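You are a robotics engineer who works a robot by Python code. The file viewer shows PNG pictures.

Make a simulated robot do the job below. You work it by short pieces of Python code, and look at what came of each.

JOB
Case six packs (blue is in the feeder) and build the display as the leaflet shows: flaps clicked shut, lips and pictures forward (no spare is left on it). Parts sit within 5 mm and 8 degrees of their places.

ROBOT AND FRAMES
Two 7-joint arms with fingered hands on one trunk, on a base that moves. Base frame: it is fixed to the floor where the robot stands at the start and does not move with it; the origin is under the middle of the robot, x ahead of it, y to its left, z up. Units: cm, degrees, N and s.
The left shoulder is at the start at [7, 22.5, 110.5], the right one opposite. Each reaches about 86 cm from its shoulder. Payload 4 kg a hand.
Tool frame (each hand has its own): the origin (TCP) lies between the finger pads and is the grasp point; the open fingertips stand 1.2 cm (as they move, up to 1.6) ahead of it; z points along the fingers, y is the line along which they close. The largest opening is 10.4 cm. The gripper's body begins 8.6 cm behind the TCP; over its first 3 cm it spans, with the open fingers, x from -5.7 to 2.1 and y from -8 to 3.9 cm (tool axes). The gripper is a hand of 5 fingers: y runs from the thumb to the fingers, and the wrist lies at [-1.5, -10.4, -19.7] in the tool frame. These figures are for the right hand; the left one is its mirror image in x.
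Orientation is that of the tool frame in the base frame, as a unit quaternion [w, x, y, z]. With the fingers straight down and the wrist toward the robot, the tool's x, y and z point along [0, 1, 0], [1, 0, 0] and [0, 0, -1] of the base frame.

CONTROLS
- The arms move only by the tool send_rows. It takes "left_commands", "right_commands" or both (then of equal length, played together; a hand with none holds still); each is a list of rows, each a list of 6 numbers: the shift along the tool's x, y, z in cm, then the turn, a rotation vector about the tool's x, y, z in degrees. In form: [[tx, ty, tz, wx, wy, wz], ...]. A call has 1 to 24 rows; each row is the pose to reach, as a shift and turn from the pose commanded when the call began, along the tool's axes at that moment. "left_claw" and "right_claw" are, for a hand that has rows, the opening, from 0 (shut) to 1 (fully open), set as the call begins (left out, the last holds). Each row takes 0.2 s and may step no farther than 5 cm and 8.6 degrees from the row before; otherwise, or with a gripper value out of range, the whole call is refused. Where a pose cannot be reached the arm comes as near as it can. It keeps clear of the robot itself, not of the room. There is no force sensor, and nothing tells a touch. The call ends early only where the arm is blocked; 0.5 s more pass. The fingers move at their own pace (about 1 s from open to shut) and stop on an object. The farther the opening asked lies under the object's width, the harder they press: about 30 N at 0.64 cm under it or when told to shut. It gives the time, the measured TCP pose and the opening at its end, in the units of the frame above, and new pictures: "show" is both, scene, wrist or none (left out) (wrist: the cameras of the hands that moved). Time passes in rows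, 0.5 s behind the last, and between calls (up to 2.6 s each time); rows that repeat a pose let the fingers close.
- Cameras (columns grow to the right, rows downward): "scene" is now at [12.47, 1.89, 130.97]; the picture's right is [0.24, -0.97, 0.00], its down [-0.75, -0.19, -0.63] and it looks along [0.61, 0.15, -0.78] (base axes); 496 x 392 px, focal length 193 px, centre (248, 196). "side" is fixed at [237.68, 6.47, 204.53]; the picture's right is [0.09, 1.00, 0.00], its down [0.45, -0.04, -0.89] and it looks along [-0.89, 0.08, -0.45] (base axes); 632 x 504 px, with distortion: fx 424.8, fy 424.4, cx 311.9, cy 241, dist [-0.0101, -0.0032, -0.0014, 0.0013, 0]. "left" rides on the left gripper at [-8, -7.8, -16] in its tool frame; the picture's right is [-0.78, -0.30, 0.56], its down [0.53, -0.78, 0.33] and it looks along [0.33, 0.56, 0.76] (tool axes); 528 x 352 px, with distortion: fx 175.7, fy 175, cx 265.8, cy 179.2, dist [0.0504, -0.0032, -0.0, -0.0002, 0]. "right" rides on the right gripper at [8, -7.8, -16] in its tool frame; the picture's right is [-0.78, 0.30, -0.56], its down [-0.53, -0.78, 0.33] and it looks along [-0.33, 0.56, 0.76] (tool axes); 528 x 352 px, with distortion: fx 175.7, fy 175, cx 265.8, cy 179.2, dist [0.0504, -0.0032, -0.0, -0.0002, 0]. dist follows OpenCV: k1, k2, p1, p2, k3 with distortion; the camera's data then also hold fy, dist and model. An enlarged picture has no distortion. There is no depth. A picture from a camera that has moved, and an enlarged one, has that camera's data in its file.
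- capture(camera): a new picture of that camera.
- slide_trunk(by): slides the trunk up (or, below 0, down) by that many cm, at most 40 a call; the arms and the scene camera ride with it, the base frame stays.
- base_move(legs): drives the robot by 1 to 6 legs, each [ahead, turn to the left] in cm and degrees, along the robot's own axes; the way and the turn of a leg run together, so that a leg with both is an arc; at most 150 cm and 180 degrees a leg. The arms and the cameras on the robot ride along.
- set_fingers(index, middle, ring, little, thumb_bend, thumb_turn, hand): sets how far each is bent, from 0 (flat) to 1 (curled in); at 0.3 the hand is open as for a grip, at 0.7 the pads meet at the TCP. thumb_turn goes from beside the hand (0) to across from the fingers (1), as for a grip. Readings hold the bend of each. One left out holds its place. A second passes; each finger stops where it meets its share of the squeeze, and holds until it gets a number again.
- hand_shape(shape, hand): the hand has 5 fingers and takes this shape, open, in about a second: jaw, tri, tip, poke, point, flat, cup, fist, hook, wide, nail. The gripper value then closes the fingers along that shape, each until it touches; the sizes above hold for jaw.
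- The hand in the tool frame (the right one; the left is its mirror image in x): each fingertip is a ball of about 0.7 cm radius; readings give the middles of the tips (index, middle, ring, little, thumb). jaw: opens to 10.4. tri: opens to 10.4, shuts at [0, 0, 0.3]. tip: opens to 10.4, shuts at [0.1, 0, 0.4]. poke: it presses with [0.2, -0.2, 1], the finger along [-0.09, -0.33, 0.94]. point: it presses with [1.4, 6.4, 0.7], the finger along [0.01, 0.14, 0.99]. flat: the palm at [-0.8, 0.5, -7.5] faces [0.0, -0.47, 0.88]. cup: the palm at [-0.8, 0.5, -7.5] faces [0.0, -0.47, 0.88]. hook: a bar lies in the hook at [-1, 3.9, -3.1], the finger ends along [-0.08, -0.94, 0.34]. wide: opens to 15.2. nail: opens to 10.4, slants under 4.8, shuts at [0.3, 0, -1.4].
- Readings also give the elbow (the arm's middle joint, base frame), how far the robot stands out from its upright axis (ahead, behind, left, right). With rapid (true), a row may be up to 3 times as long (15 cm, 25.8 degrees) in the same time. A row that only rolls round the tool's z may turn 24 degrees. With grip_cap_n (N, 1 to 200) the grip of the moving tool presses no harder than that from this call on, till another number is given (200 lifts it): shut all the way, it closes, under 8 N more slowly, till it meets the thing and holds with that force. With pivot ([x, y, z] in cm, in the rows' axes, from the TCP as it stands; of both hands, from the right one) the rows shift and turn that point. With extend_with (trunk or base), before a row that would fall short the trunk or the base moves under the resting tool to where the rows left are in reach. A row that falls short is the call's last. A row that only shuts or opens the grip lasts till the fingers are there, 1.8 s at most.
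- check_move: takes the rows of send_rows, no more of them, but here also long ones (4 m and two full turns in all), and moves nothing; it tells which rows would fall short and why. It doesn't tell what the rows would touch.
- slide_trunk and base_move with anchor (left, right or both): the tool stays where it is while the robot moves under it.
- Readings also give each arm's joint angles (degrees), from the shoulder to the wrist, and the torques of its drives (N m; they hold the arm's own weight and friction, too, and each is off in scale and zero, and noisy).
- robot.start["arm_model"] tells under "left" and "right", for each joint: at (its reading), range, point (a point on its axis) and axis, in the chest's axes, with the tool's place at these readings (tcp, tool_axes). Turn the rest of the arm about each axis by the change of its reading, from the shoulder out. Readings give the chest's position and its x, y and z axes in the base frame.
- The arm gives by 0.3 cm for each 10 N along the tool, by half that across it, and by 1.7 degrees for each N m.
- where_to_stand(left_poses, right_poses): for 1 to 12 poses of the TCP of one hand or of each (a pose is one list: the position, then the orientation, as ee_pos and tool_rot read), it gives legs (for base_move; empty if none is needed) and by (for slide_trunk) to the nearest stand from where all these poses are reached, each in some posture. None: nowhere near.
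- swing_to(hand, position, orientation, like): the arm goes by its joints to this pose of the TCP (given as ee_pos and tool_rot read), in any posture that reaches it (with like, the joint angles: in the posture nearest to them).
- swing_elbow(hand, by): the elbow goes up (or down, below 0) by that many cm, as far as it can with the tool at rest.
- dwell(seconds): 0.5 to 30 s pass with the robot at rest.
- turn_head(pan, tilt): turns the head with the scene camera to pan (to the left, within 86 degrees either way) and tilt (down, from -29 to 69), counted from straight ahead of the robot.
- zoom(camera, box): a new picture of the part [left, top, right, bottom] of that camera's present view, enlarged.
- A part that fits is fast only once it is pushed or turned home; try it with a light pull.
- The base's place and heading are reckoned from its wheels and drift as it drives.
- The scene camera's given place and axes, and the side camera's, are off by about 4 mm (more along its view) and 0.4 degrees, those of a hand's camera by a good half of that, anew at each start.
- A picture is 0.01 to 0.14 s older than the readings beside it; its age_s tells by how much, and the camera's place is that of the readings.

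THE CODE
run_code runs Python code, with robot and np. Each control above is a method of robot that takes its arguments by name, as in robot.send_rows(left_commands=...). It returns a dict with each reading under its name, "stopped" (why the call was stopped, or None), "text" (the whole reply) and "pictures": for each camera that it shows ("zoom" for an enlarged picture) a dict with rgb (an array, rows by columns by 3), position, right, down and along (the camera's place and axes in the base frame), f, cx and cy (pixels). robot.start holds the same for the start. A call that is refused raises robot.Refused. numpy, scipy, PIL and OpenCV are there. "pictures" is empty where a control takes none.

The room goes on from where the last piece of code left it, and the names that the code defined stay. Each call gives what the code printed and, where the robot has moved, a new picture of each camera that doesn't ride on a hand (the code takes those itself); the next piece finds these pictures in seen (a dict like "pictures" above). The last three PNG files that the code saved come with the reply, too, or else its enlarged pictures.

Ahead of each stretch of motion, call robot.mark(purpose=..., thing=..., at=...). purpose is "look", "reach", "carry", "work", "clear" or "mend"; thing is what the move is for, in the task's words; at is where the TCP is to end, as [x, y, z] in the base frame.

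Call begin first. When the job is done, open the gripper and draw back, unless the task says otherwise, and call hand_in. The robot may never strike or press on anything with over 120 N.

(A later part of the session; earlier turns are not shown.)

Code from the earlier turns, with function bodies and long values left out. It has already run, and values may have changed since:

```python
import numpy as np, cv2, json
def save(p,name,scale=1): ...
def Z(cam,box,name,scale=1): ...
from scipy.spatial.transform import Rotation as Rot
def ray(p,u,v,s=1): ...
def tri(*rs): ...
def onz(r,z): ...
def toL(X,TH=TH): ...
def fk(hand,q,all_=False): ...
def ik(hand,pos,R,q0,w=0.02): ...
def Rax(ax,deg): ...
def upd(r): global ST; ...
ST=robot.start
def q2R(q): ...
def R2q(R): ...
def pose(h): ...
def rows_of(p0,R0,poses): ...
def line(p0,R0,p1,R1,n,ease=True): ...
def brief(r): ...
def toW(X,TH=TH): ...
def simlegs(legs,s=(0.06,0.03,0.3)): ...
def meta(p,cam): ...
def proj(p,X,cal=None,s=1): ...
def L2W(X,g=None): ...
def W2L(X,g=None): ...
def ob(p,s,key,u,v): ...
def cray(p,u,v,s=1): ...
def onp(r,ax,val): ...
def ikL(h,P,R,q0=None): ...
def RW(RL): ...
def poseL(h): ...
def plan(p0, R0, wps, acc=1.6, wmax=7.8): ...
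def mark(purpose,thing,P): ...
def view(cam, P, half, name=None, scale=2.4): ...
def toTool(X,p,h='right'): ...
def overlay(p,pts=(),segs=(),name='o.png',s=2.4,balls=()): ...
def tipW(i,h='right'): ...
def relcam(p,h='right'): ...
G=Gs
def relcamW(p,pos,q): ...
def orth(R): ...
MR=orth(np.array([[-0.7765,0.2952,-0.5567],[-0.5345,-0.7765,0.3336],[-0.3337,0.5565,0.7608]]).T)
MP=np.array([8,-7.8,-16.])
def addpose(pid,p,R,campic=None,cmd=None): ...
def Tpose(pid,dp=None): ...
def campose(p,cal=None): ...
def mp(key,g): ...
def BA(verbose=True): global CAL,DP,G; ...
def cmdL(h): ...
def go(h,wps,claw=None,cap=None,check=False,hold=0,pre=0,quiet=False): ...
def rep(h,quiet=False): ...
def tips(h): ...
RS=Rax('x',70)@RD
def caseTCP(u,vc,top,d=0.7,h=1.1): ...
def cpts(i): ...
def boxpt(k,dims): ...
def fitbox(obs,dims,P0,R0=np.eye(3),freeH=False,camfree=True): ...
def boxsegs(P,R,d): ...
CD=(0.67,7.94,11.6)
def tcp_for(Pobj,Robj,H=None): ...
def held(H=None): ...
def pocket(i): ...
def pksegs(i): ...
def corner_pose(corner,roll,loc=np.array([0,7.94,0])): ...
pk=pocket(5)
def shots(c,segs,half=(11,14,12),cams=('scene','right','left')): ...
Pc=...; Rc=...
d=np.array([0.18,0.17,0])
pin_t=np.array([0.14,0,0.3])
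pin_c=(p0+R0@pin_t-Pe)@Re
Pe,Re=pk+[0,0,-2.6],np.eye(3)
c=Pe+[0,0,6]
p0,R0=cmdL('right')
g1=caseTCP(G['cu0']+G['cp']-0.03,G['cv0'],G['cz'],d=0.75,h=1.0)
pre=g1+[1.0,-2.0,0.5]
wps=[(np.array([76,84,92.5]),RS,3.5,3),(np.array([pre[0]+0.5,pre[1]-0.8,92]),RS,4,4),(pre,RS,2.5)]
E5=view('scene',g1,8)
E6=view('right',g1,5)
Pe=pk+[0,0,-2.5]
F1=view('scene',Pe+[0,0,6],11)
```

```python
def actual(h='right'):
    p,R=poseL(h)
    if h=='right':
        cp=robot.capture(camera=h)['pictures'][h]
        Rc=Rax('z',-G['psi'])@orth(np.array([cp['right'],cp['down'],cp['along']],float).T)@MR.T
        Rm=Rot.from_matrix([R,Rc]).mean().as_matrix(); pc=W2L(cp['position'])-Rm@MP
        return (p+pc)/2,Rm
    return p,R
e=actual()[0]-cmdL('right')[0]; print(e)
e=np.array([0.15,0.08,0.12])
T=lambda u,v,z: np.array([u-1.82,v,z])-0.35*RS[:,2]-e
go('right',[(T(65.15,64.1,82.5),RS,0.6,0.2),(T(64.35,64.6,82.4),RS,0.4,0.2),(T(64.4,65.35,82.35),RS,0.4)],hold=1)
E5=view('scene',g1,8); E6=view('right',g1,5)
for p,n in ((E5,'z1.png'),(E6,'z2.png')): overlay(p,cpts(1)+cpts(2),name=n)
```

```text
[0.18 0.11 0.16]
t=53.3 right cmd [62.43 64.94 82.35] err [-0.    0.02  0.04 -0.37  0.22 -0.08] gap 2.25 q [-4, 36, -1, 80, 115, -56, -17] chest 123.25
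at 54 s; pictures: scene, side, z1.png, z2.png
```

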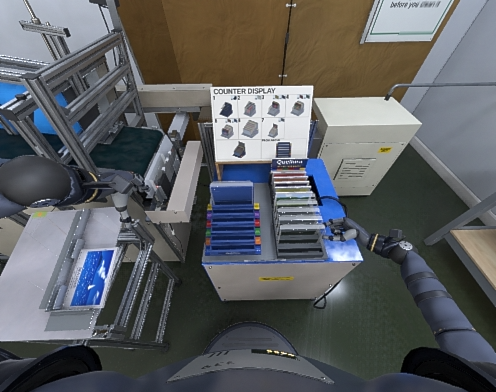

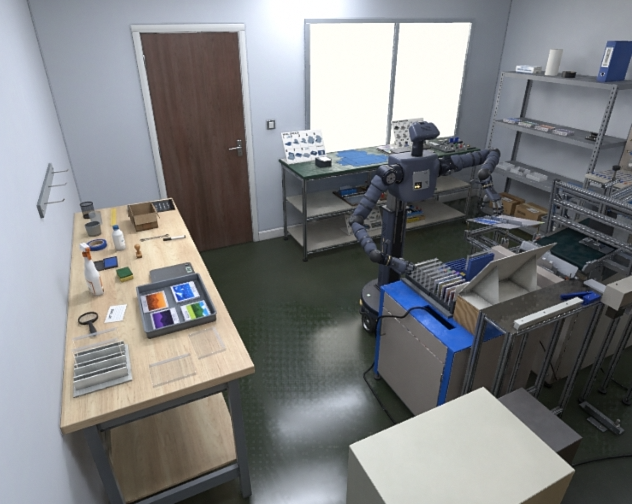

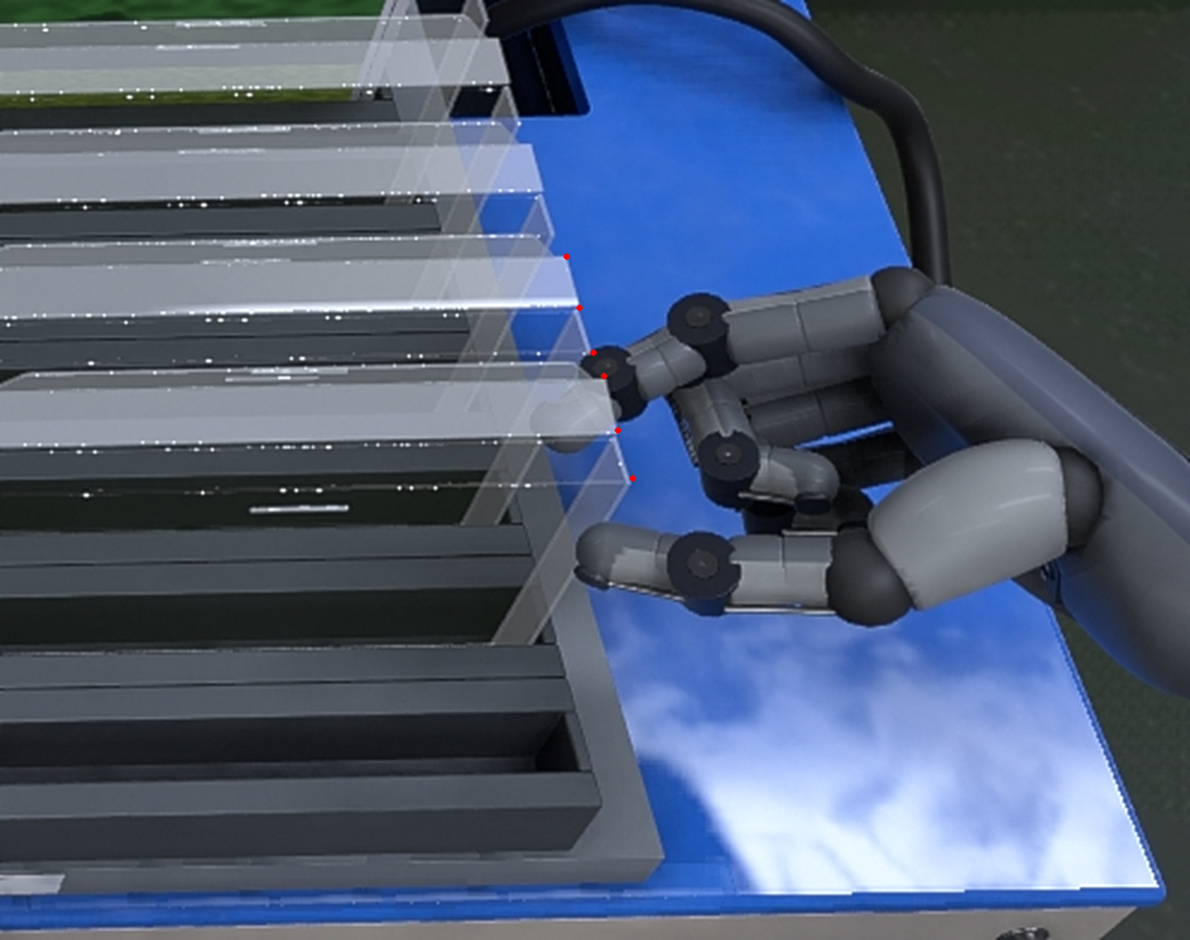

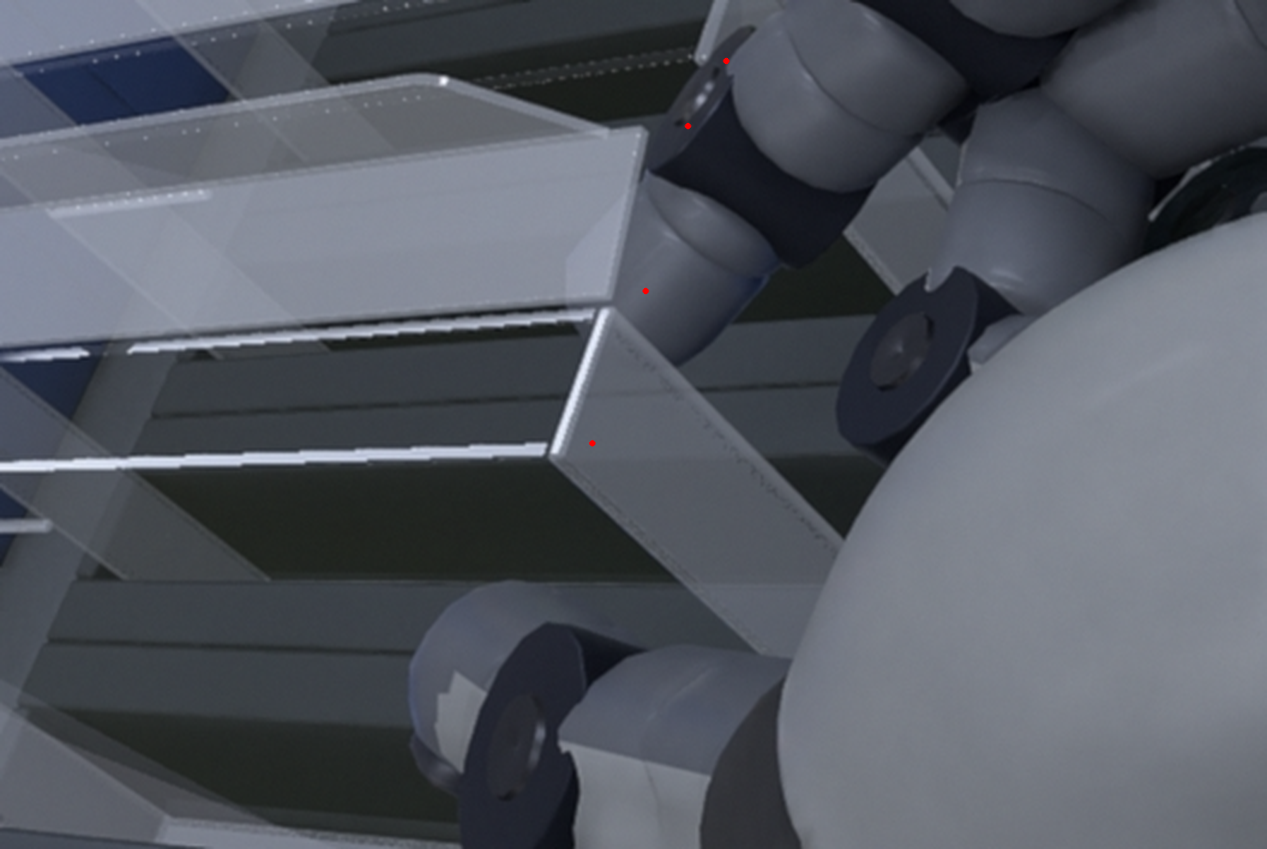

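```python
p0,R0=cmdL('right'); g=p0+[0.33,0.03,0]
go('right',[(g,RS,0.17)],claw=0,cap=24,hold=8)
print(ST['right_fingertips'][0],ST['right_fingertips'][4])
pa_,Ra_=actual(); HELD=((np.array([g[0],G['cv0'],G['cz']-CD[2]])-pa_)@R0,R0.T)
pk=pocket(4); Pt,Rt=tcp_for(pk+[-1.0,0,5.5],np.eye(3)); print(Pt)
mark('carry','second case',Pt+[1,0,-8])
go('right',[(g+[0,0,3.6],RS,1.2,0.5),(g+[-1.5,0,9],RS,2.5,2),(np.array([g[0]-1.5,g[1]+1,95]),RS,2.5)])
print(ST['right_fingertips'][0],ST['right_fingertips'][4])
Pe,Re=held(); c=Pe+[0,0,5]
F1,F2,F3=shots(c,boxsegs(Pe,Re,CD),half=(12,12,14),cams=('scene','side','right'))
```

```text
t=55.6 right cmd [62.76 64.97 82.35] err [ 0.1  -0.02  0.05 -0.18  0.24 -0.15] gap 0.84 q [-4, 35, -1, 80, 115, -56, -17] chest 123.25
[0.1, 0.98, 0.39] [0.02, -1.28, 0.28]
[72.95 90.28 96.27]
t=57.6 right cmd [61.26 65.97 95.  ] err [ 0.12  0.03 -0.15 -0.38  0.41 -0.06] gap 0.83 q [-12, 48, 4, 104, 115, -47, 4] chest 123.16
[0.1, 0.98, 0.39] [-0.1, -1.19, 0.17]
at 58 s; pictures: scene, side, z1.png, z2.png, z3.png
```

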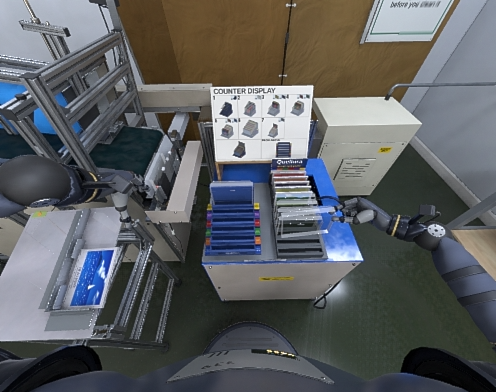

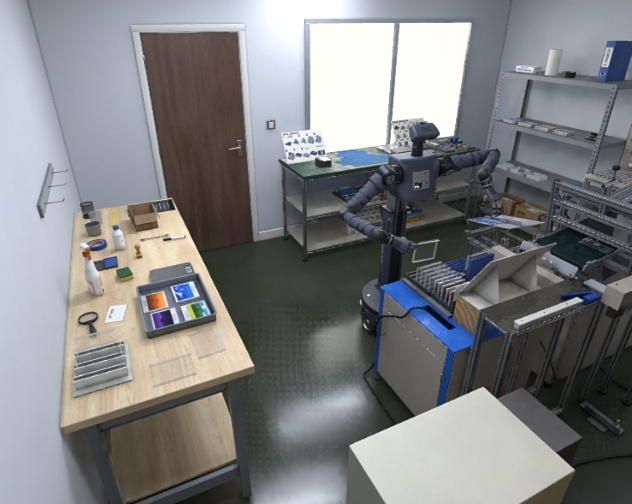

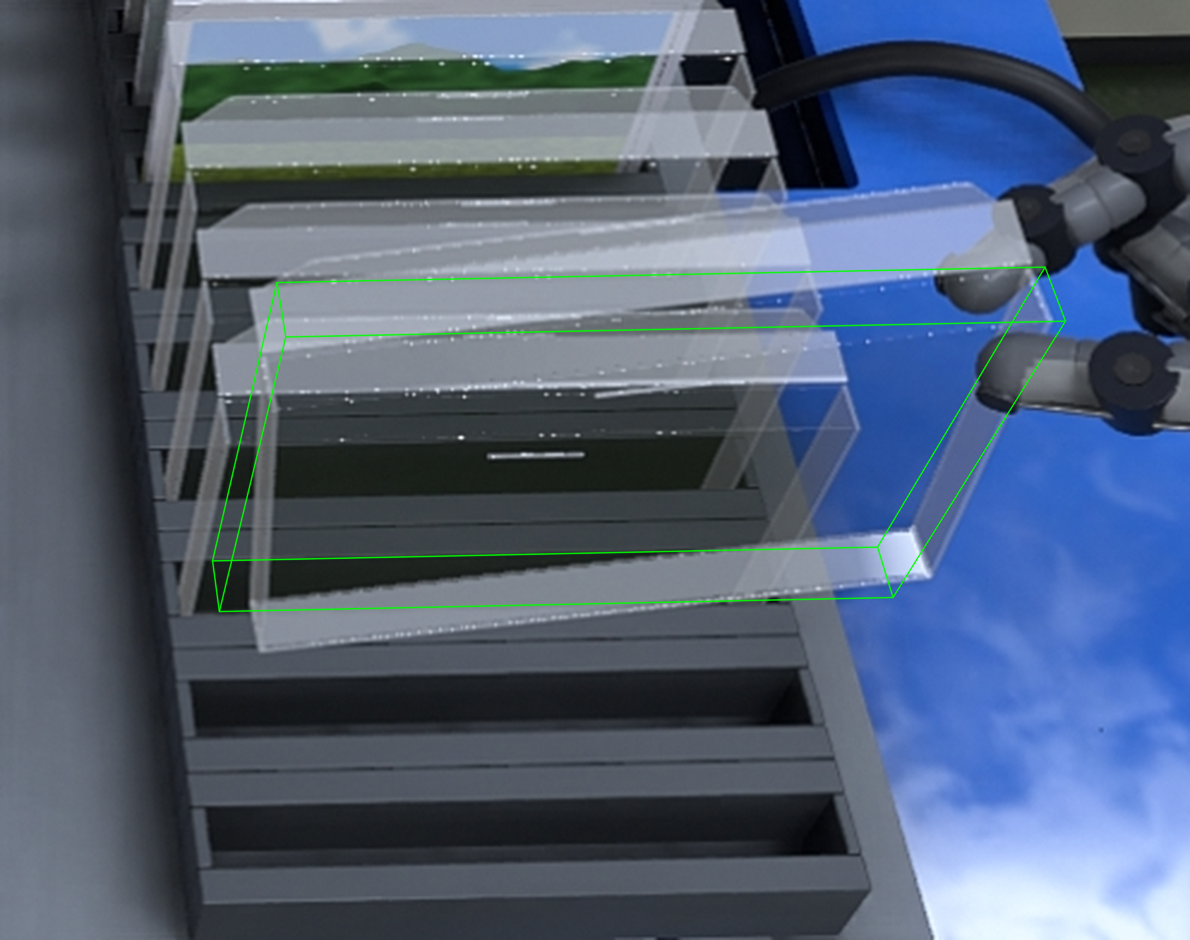

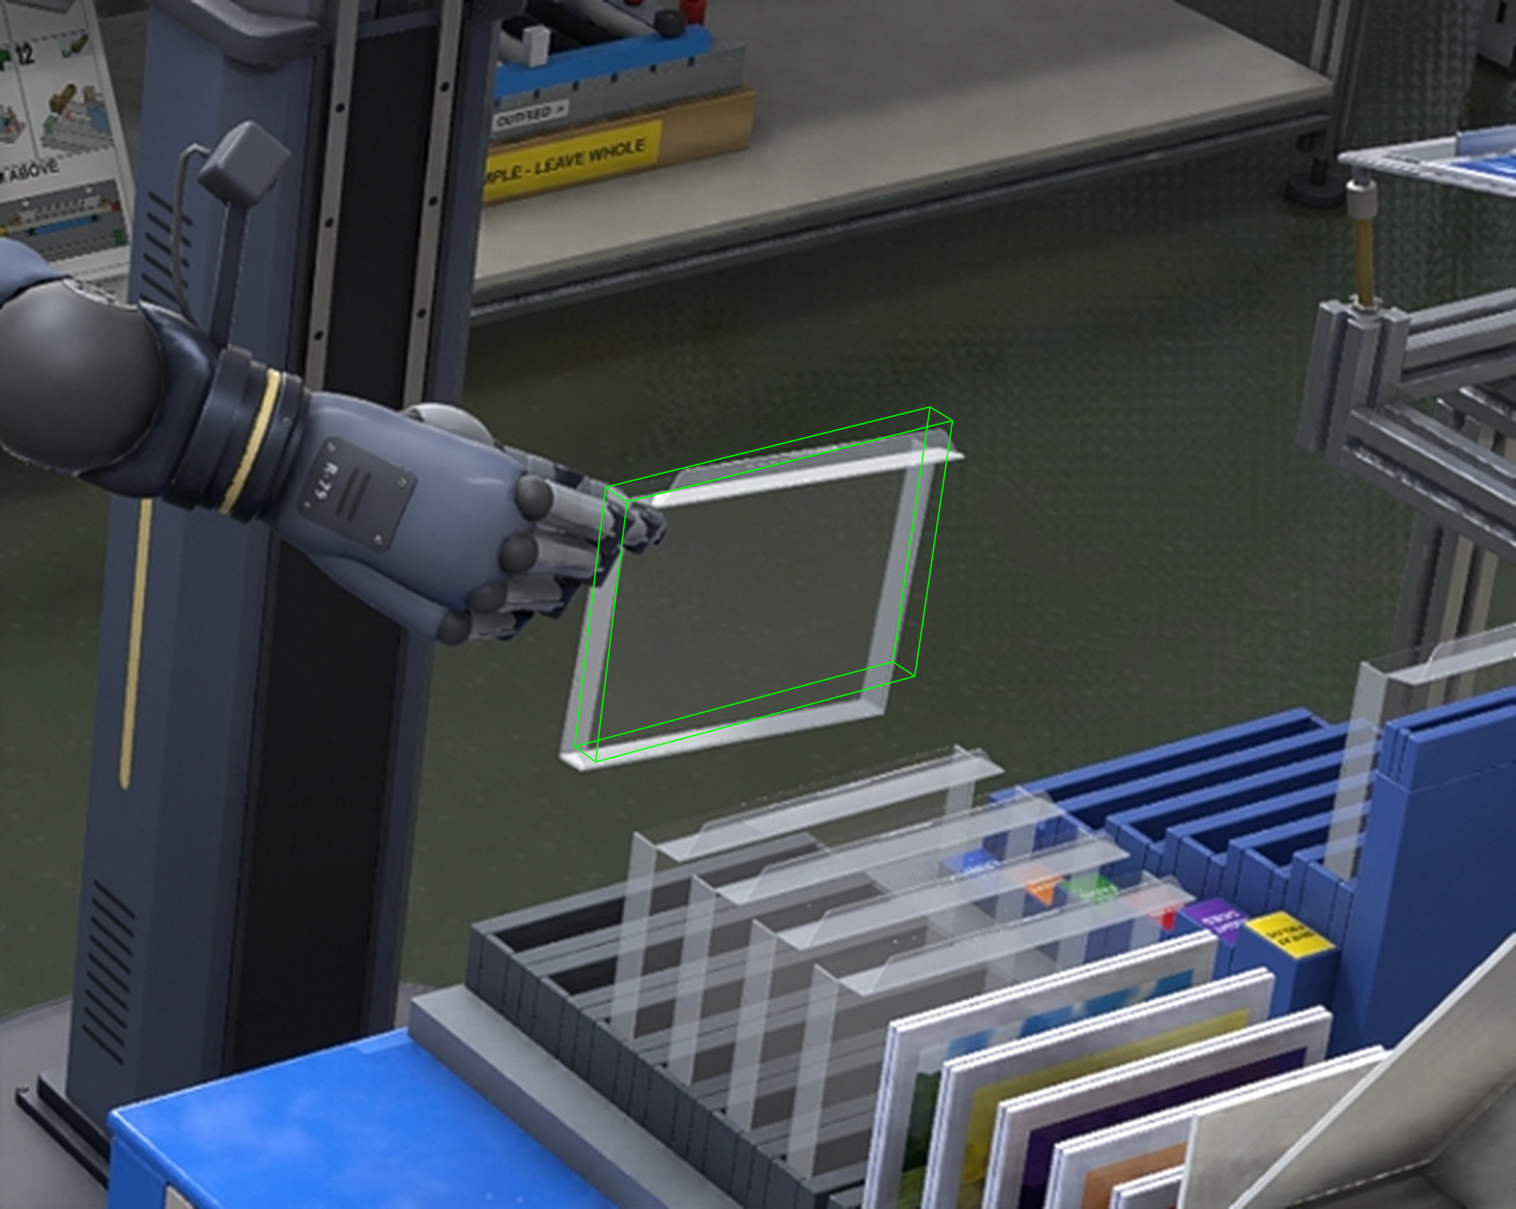

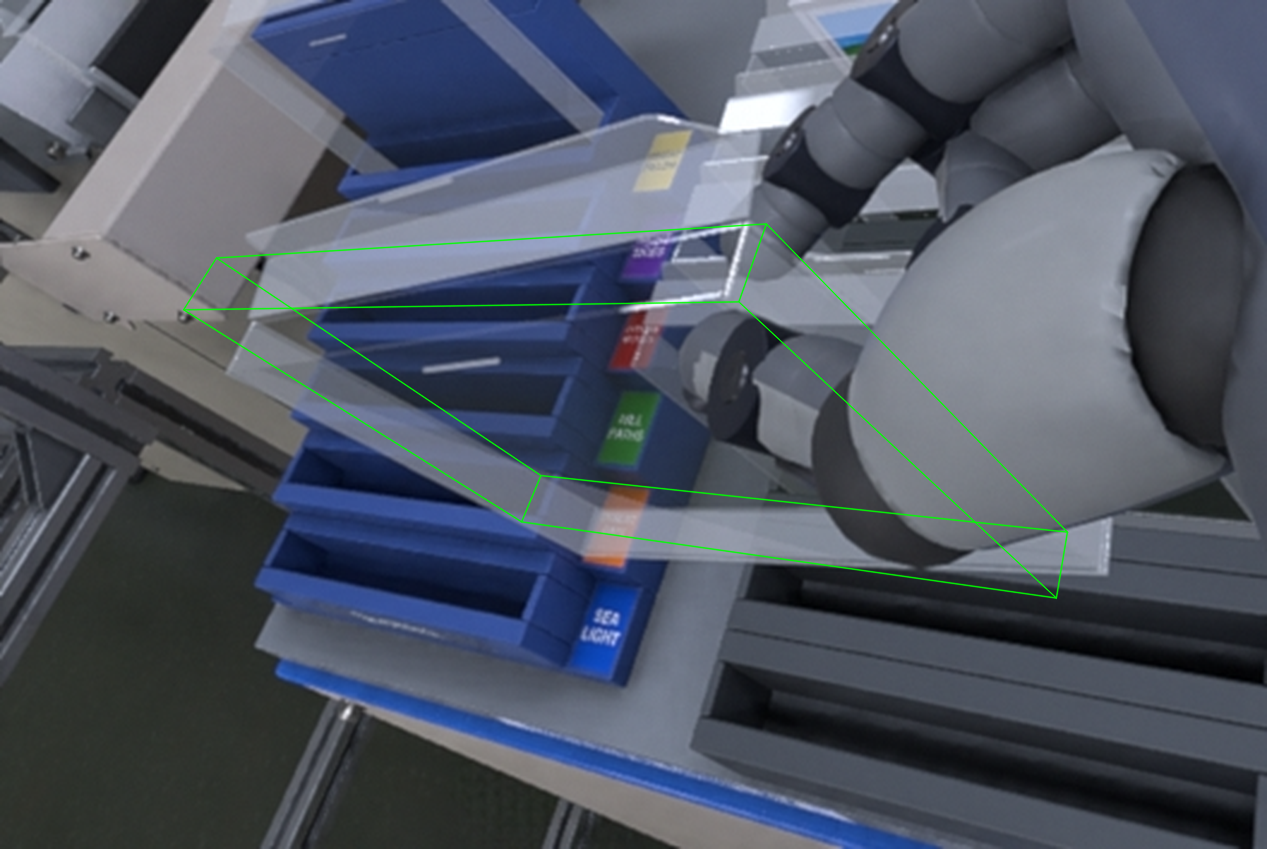

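```python
Pc,Rc=fitbox([(F1,2.4,{'tBL':(258,353),'tFL':(270,411),'tFR':(1053,322),'bFL':(259,652),'bBL':(251,602),'bFR':(933,577),'bBR':(914,527)}),
 (F2,2.4,{'bFR':(560,755),'bBR':(581,771),'bBL':(884,713),'bFL':(861,697),'tFL':(912,439)}),
 (F3,2.4,{'tFL':(228,372),'tBL':(252,321),'bFL':(583,556),'bFR':(1108,574),'tFR':(727,297),'tBR':(752,222)})],CD,Pe)
print(Rot.from_matrix(Rc).as_euler('xyz',degrees=True)); print('tips in case frame',(tips('right')[[0,4]]-Pc)@Rc)
p0,R0=cmdL('right'); HELD=((Pc-p0)@R0,R0.T@Rc)
Pt,Rt=tcp_for(*corner_pose(pk+[-0.1,7.9,1.0],-2.5)); print(Pt,Rt[:,2])
wps=[(np.array([p0[0]+0.5,79,95.5]),Rt,3,5),(Pt+[-0.8,0,2.2],Rt,2.5,1.5),(Pt,Rt,1.0)]
if go('right',wps,check=True): go('right',wps,hold=2)
print(ST['right_fingertips'][0],ST['right_fingertips'][4])
Pe,Re=held(); c=Pe+[0,0,4]
F1,F2,F3=shots(c,[],half=(11,14,12),cams=('scene','right','left'))
```

```text
bottom [61.31 72.44 83.52] rot [-6.31 -2.03  2.55] H 11.6 sd [  0.02   0.02   0.03   0.09   0.13   0.09 100.  ] res [2, 2, 1, 0, 0, -1, 0, 0, -1, 0, -1, 0, 0, 0, 0, 0, 1, -2, 0, 0, 0, 2, 2, -1, 0, 0, 1, -1, 1, 0, 0, 1, 0, 0, -1, -1]
[-6.35 -1.88  2.66]
tips in case frame [[ 1.02 -7.33 10.66]
 [-1.16 -7.5  10.6 ]]
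[73.83 90.54 92.43] [ 0.03  0.96 -0.28]
15 rows; every row is in reach
t=61.4 right cmd [73.83 90.54 92.43] err [-0.04  0.17 -0.05 -0.47  0.13  0.09] gap 0.83 q [20, 22, -32, 91, 73, -30, 36] chest 123.17
[0.1, 0.98, 0.39] [-0.04, -1.19, 0.14]
at 61 s; pictures: scene, side, z1.png, z2.png, z3.png
```

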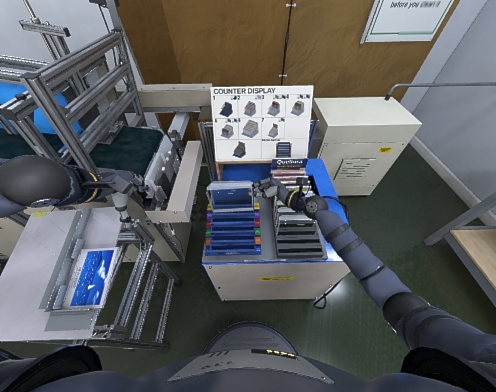

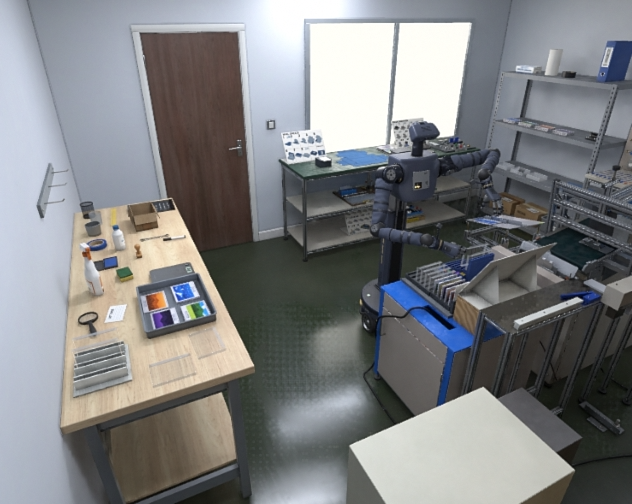

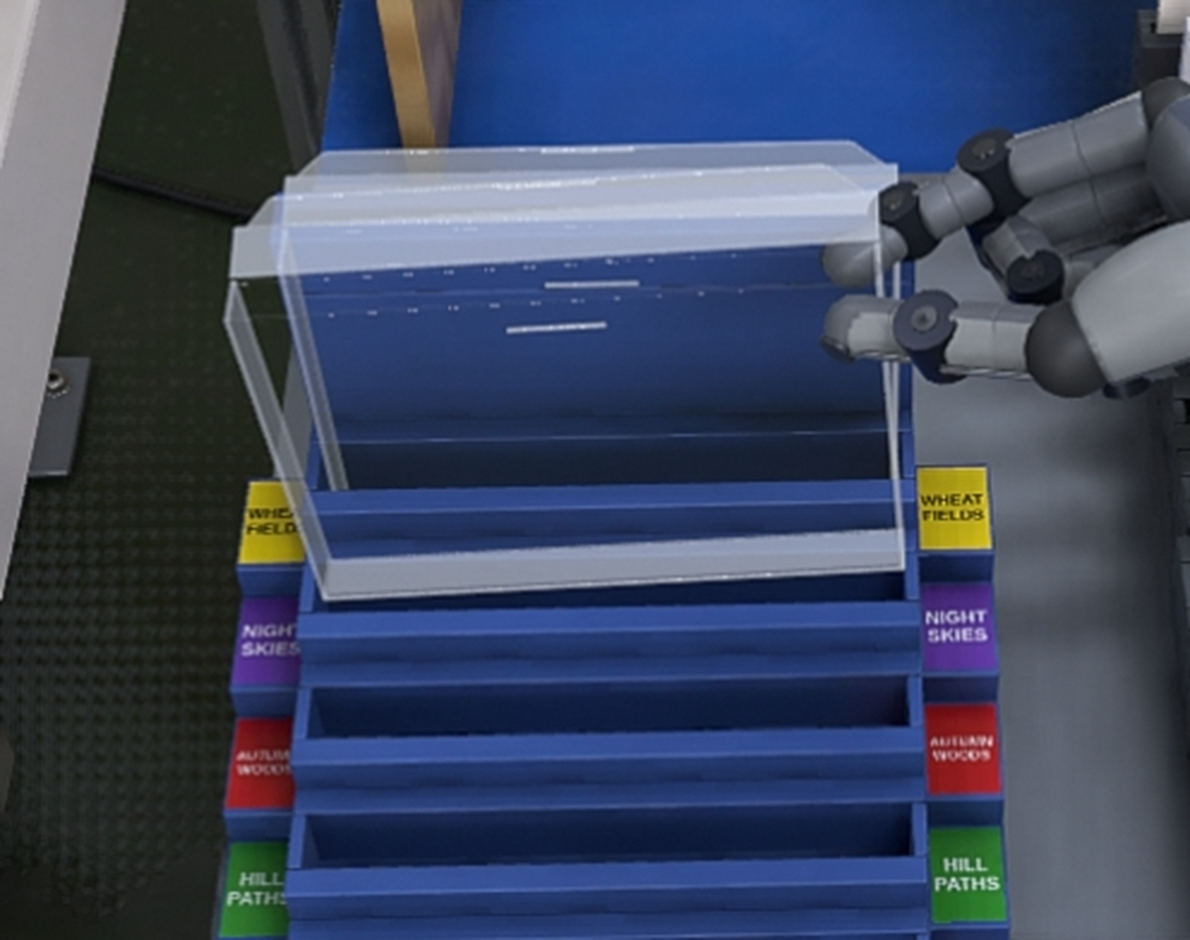

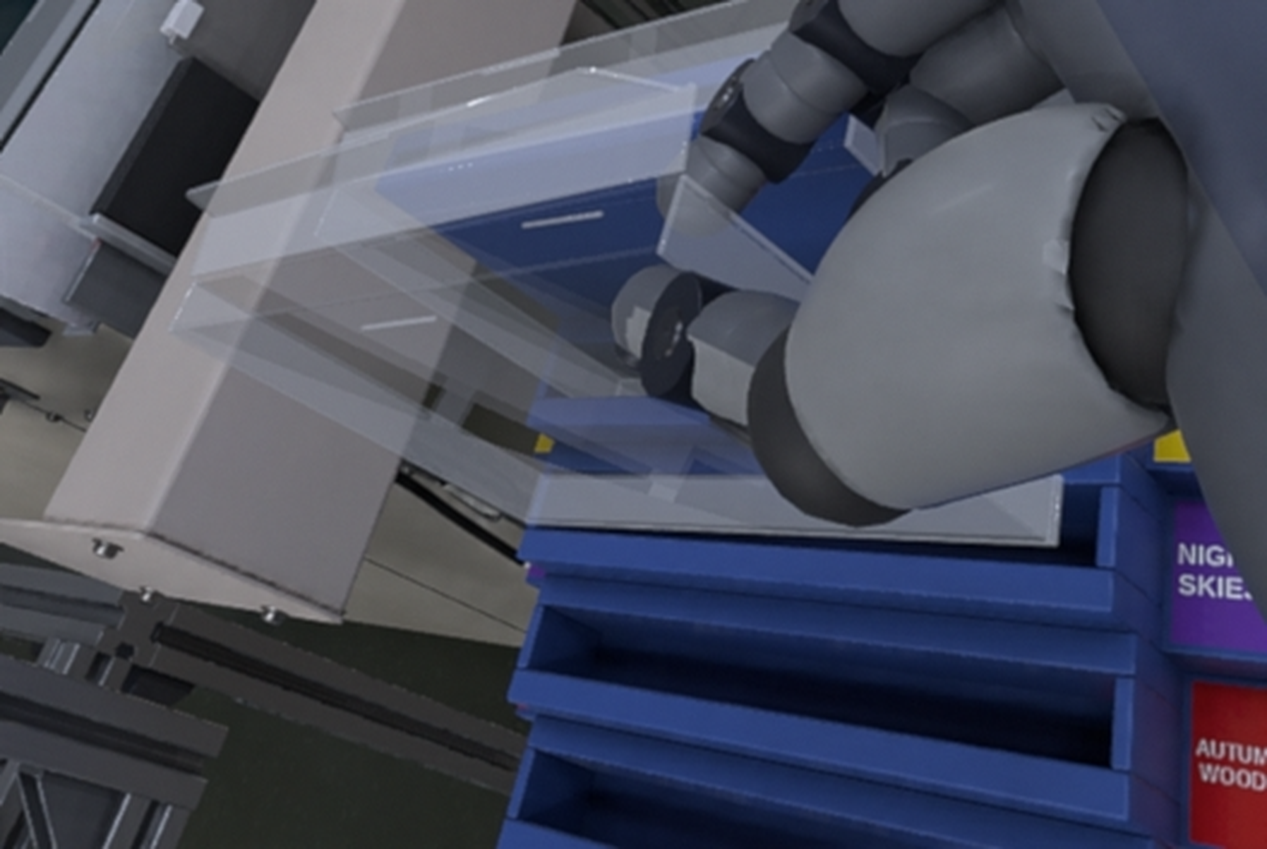

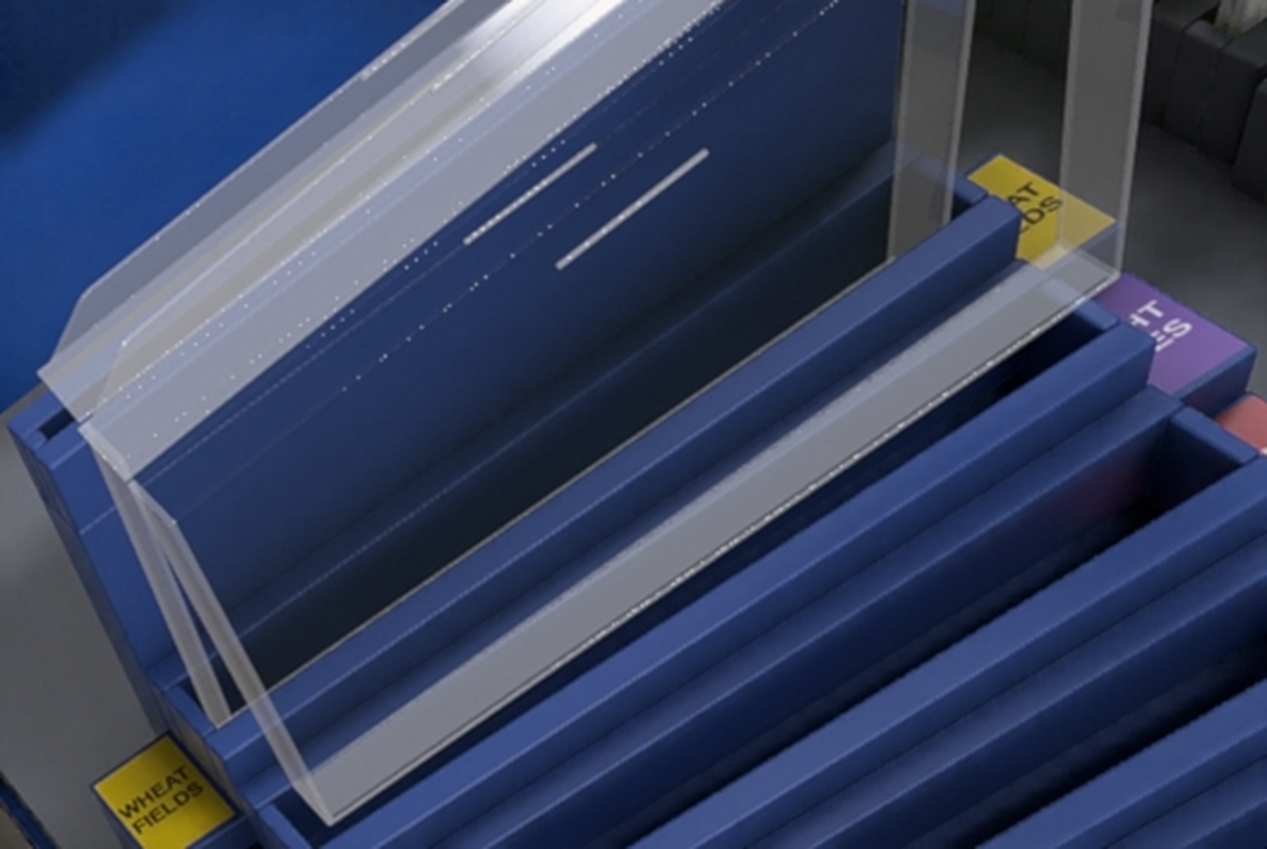

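```python
Pc,Rc=fitbox([(F1,2.4,{'tBL':(229,279),'tFL':(224,318),'bFL':(323,601),'bBL':(328,561),'bFR':(906,569),'bBR':(904,529),'tBR':(880,240)}),
 (F2,2.4,{'tFL':(172,331),'tBL':(194,281),'bFR':(1059,546),'bBR':(1063,475),'tFR':(657,255),'tBR':(685,173)}),
 (F3,2.4,{'bFL':(331,826),'bBL':(296,781),'bFR':(1121,277),'bBR':(1058,244),'tBL':(128,483),'tFL':(176,522)})],CD,Pe)
def relrep():
    print('euler',Rot.from_matrix(Rc).as_euler('xyz',degrees=True),'corners rel pocket',Pc+Rc@[0,7.94,0]-pk,Pc+Rc@[0,-7.94,0]-pk,'top',Pc+Rc@[0,0,11.6]-pk)
relrep()
```

```text
bottom [73.63 97.6  81.2 ] rot [-3.5   0.86 -0.1 ] H 11.6 sd [  0.02   0.01   0.03   0.08   0.14   0.1  100.  ] res [1, 1, 0, 2, 0, 0, 0, 0, -1, 0, -1, 1, 0, 1, -2, 1, 0, -1, -2, 0, -1, 1, 2, -1, 0, 0, 0, -1, -1, 3, -1, -1, 1, -2, 0, -2, -4, 1]
euler [-3.5   0.85 -0.13] corners rel pocket [-0.26  7.73  0.66] [-0.28 -8.12  1.63] top [-0.1   0.51 12.72]
at 61 s; pictures: none, as the robot has not moved
```

```python
def insert_case(i,Pc,Rc,tilt_end,du=0.0):
    global HELD
    pk=pocket(i); p0,R0=cmdL('right'); HELD=((Pc-p0)@R0,R0.T@Rc)
    roll=Rot.from_matrix(Rc).as_euler('xyz',degrees=True)[0]; r1=min(roll+1,-1.0) if roll<-1 else roll
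    vl=7.95-0.012*abs(r1); zc=(Pc+Rc@[0,7.94,0]-pk)[2]
    pin_t=np.array([0.05,-0.1,0.28]); pin_c=(p0+R0@pin_t-Pc)@Rc
    P1,R1=tcp_for(*corner_pose(pk+[du,vl,min(zc-0.1,0.5)],r1)); P2,R2=tcp_for(*corner_pose(pk+[du,vl,-2.35],r1))
    tilt=np.degrees(np.arcsin(-R2[2,2])); R3=Rax('x',-(tilt_end-tilt))@R2
    P3=pk+[du,0,-2.5]+pin_c-R3@pin_t
    print('tilt',tilt,P1,P2,P3)
    go('right',[(P1,R1,0.35),(P2,R2,0.6),(P3,R3,0.6)],pre=0)
insert_case(4,Pc,Rc,19,du=0.0)
Pe=pk+[0,0,-2.5]; c=Pe+[0,0,6]
F1,F2,F3=shots(c,boxsegs(Pe,np.eye(3),CD),cams=('scene','side','left'))
```

```text
tilt 15.195726561975752 [73.95 90.53 92.01] [73.95 90.53 89.16] [73.95 90.07 88.37]
t=63.5 right cmd [73.95 90.07 88.37] err [ 0.13  0.1  -0.16 -0.08  0.17  0.05] gap 0.83 q [20, 22, -34, 86, 79, -27, 26] chest 123.19
at 64 s; pictures: scene, side, z1.png, z2.png, z3.png
```

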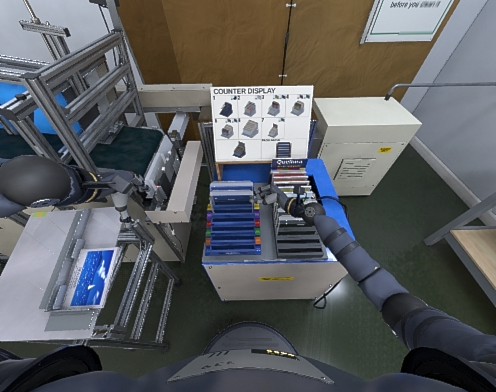

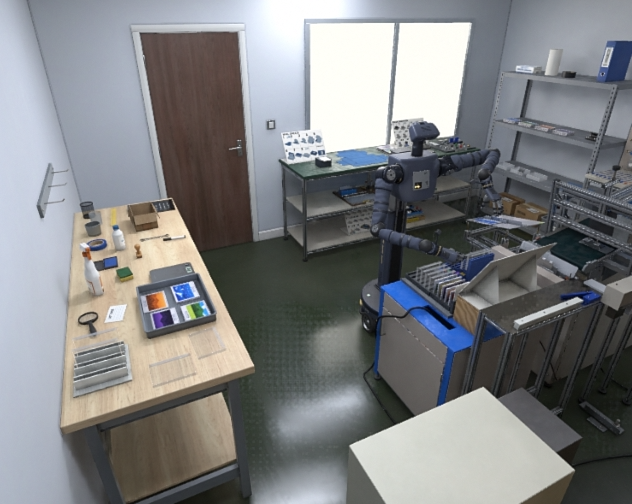

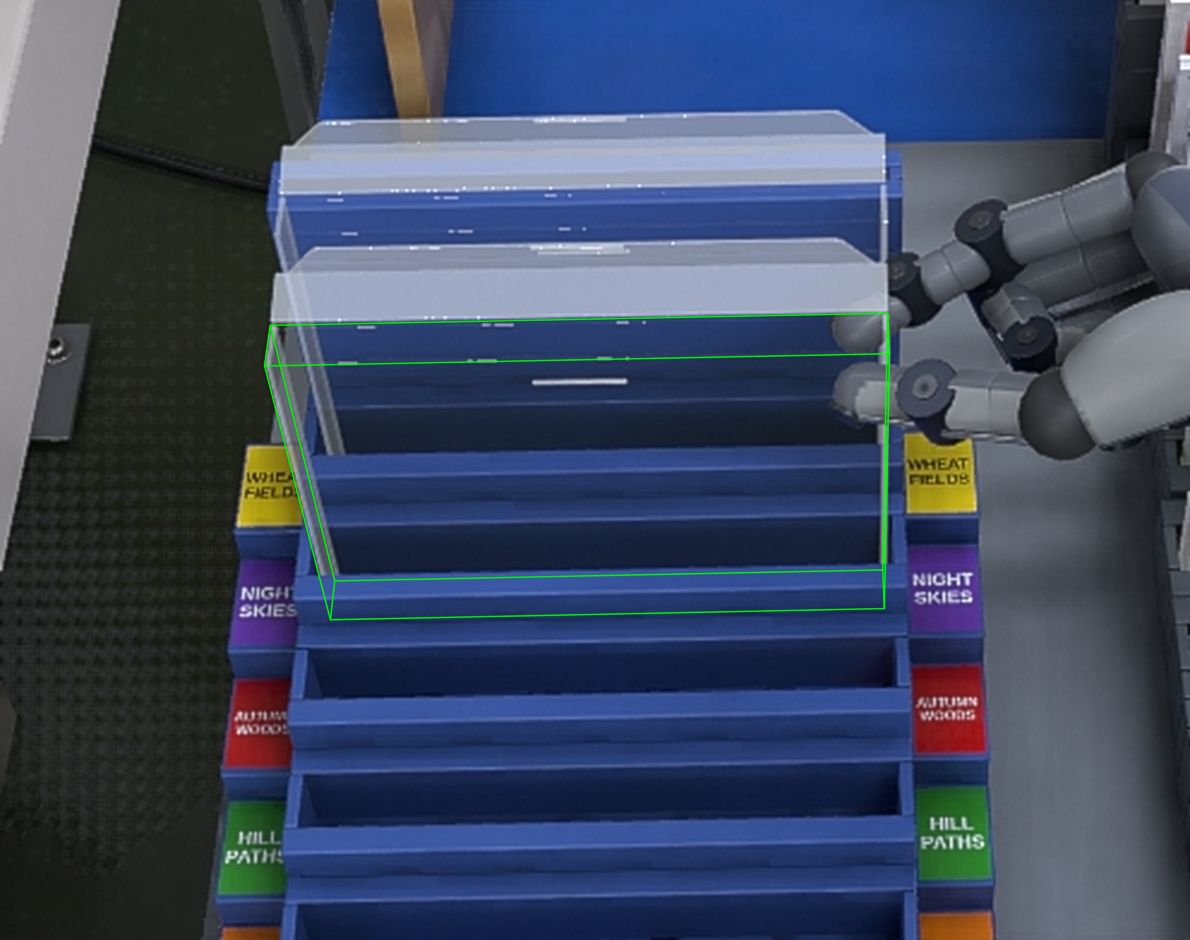

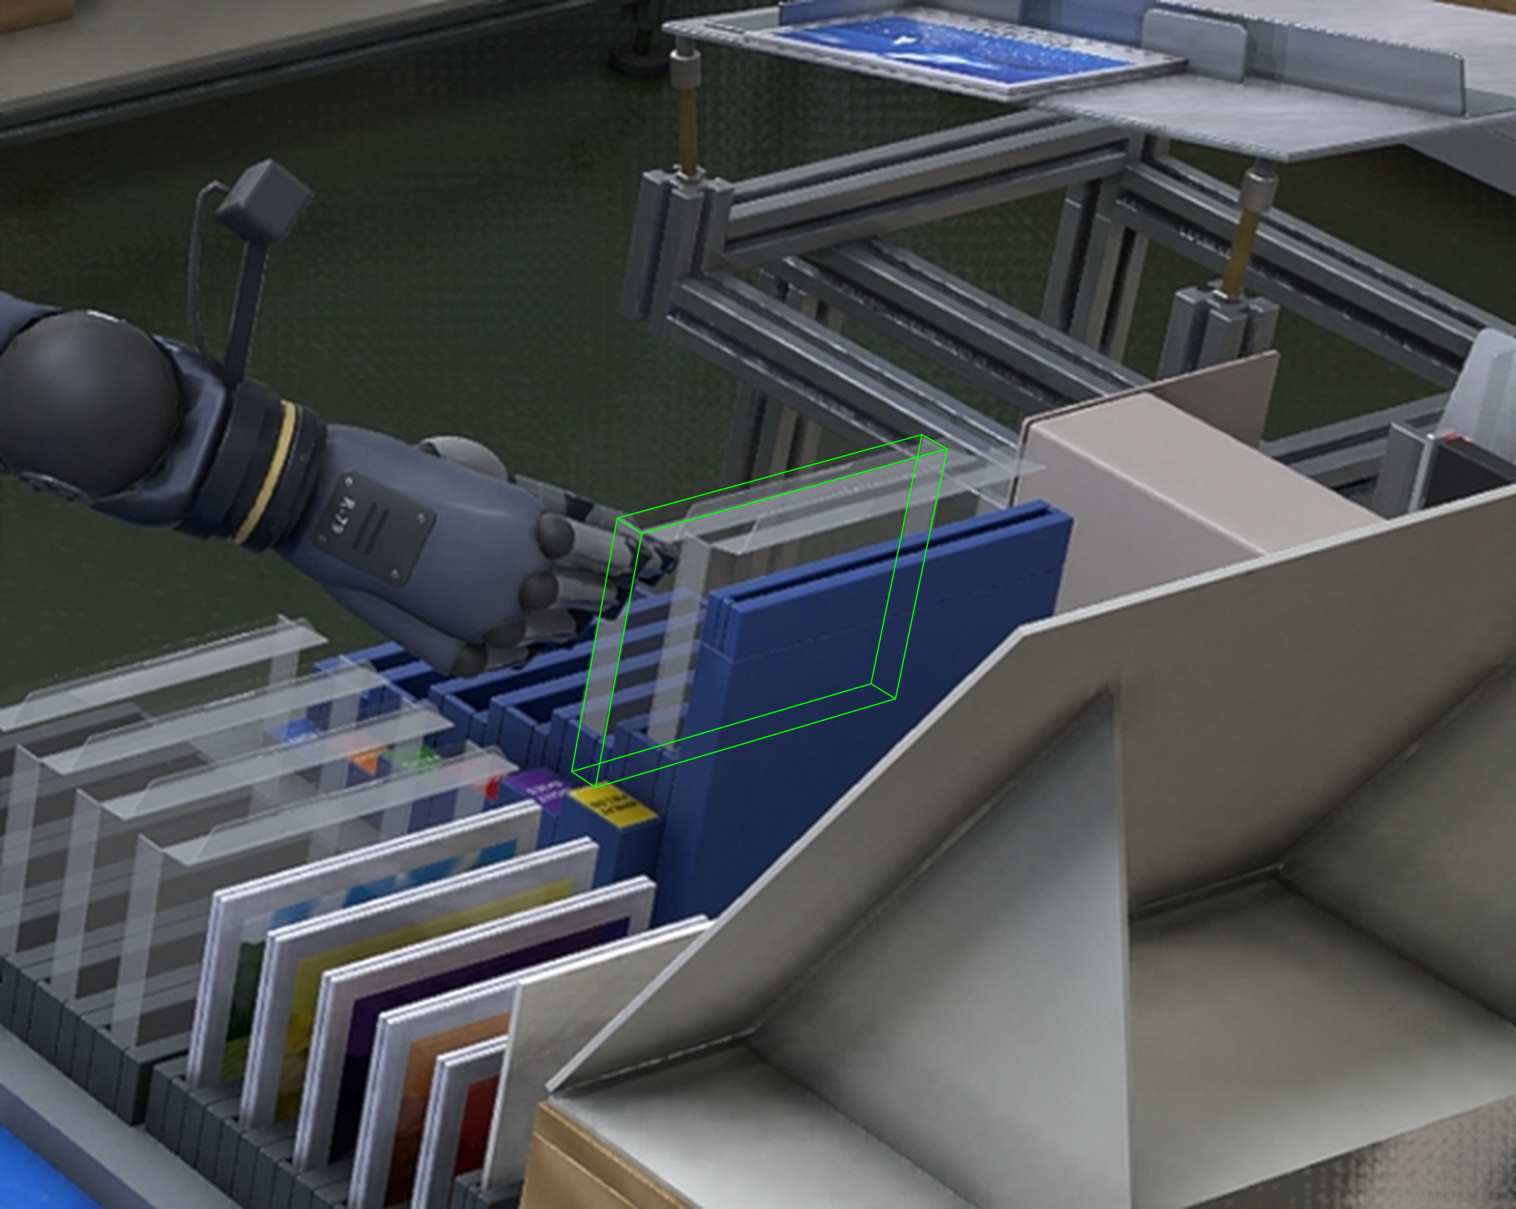

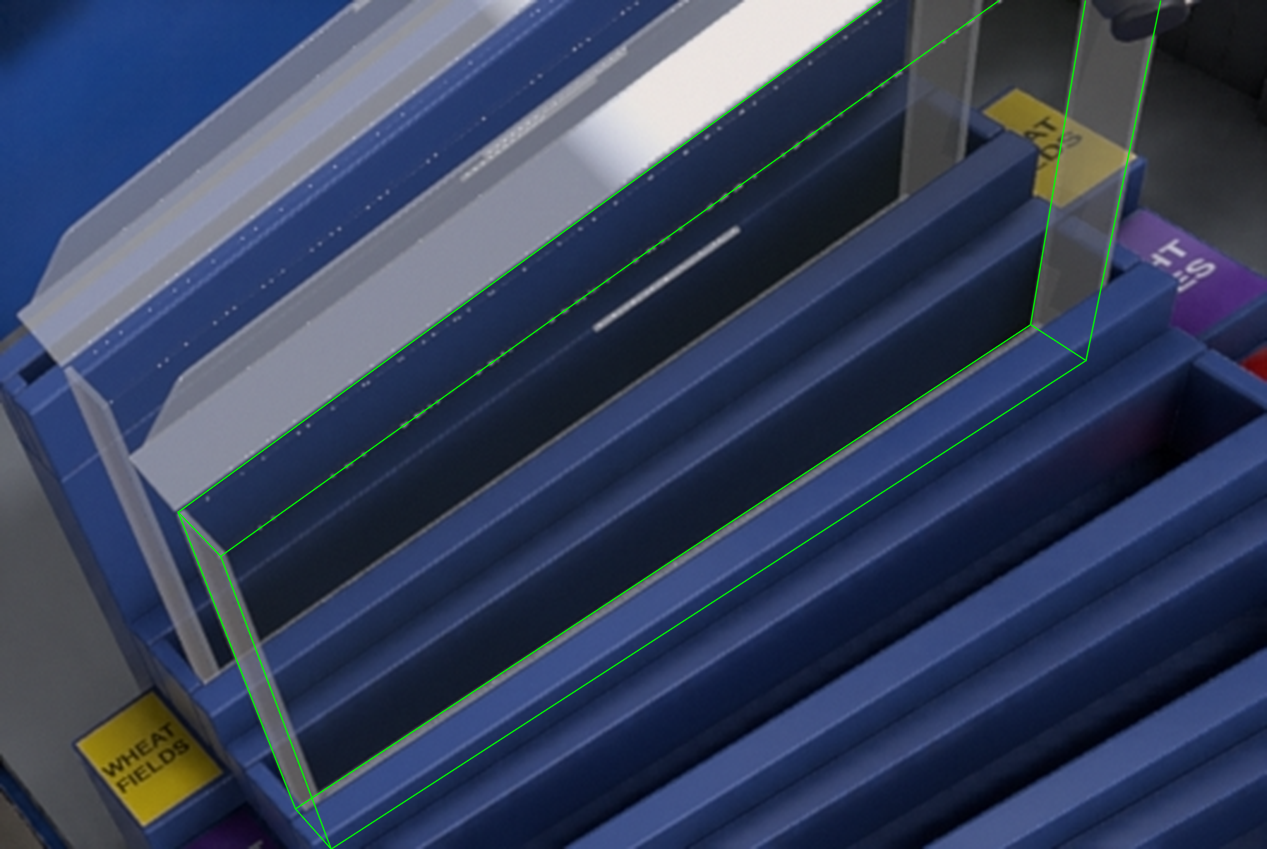

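```python
def release_case(name):
    p0,R0=cmdL('right'); mark('clear',name,p0-2*R0[:,2])
    go('right',[(p0+[-0.2,0,0],R0,0.1),(p0+[-0.25,0,0]-1.9*R0[:,2],R0,0.8)],claw=0.165,pre=1)
def to_case(j,name):
    p0,R0=cmdL('right')
    g=caseTCP(G['cu0']+j*G['cp']-0.1,G['cv0'],G['cz'],d=0.75,h=1.0); pre=g-1.6*RS[:,2]
    mark('reach',name,g)
    wps=[(np.array([p0[0]-0.5,p0[1]-2,91.5]),RS,3.5,2.5),(np.array([pre[0],pre[1]-1.6,91.5]),RS,4,4),(pre+[0,-0.9,0.5],RS,2.5,1),(pre,RS,1)]
    if go('right',wps,check=True): go('right',wps)
    print(ST['right_fingertips'][0],ST['right_fingertips'][4])
    E5=view('scene',g,8); E6=view('right',g,5)
    for p,n in ((E5,'z1.png'),(E6,'z2.png')): overlay(p,cpts(j)+(cpts(j+1) if j<5 else []),balls=[(t,0.7) for t in tips('right')[[0,4]]],name=n)
    return g
def seat_view(idx,name='z3.png'):
    F=view('scene',pocket(3)+[-1,0,4],14); segs=[]
    for i in idx:
        s=boxsegs(pocket(i)+[0,0,-2.5],np.eye(3),CD); segs+=[x for x in s if x[0][2]>pocket(i)[2] and x[1][2]>pocket(i)[2]]
    overlay(F,segs=segs,name=name); return F
release_case('second case')
g=to_case(2,'third case'); seat_view([4,5]);
```

```text
t=65.8 right cmd [73.63 88.27 88.98] err [ 0.15  0.   -0.09 -0.08  0.17  0.05] gap 1.59 q [20, 24, -32, 87, 81, -28, 26] chest 123.18
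13 rows; every row is in reach
t=68.8 right cmd [66.29 63.52 83.02] err [ 0.19  0.13 -0.05 -0.25  0.22  0.04] gap 1.59 q [5, 37, -6, 72, 118, -57, -18] chest 123.14
[0.02, 1.51, 0.41] [0.06, -1.76, 0.34]
at 69 s; pictures: scene, side, z1.png, z2.png, z3.png
```

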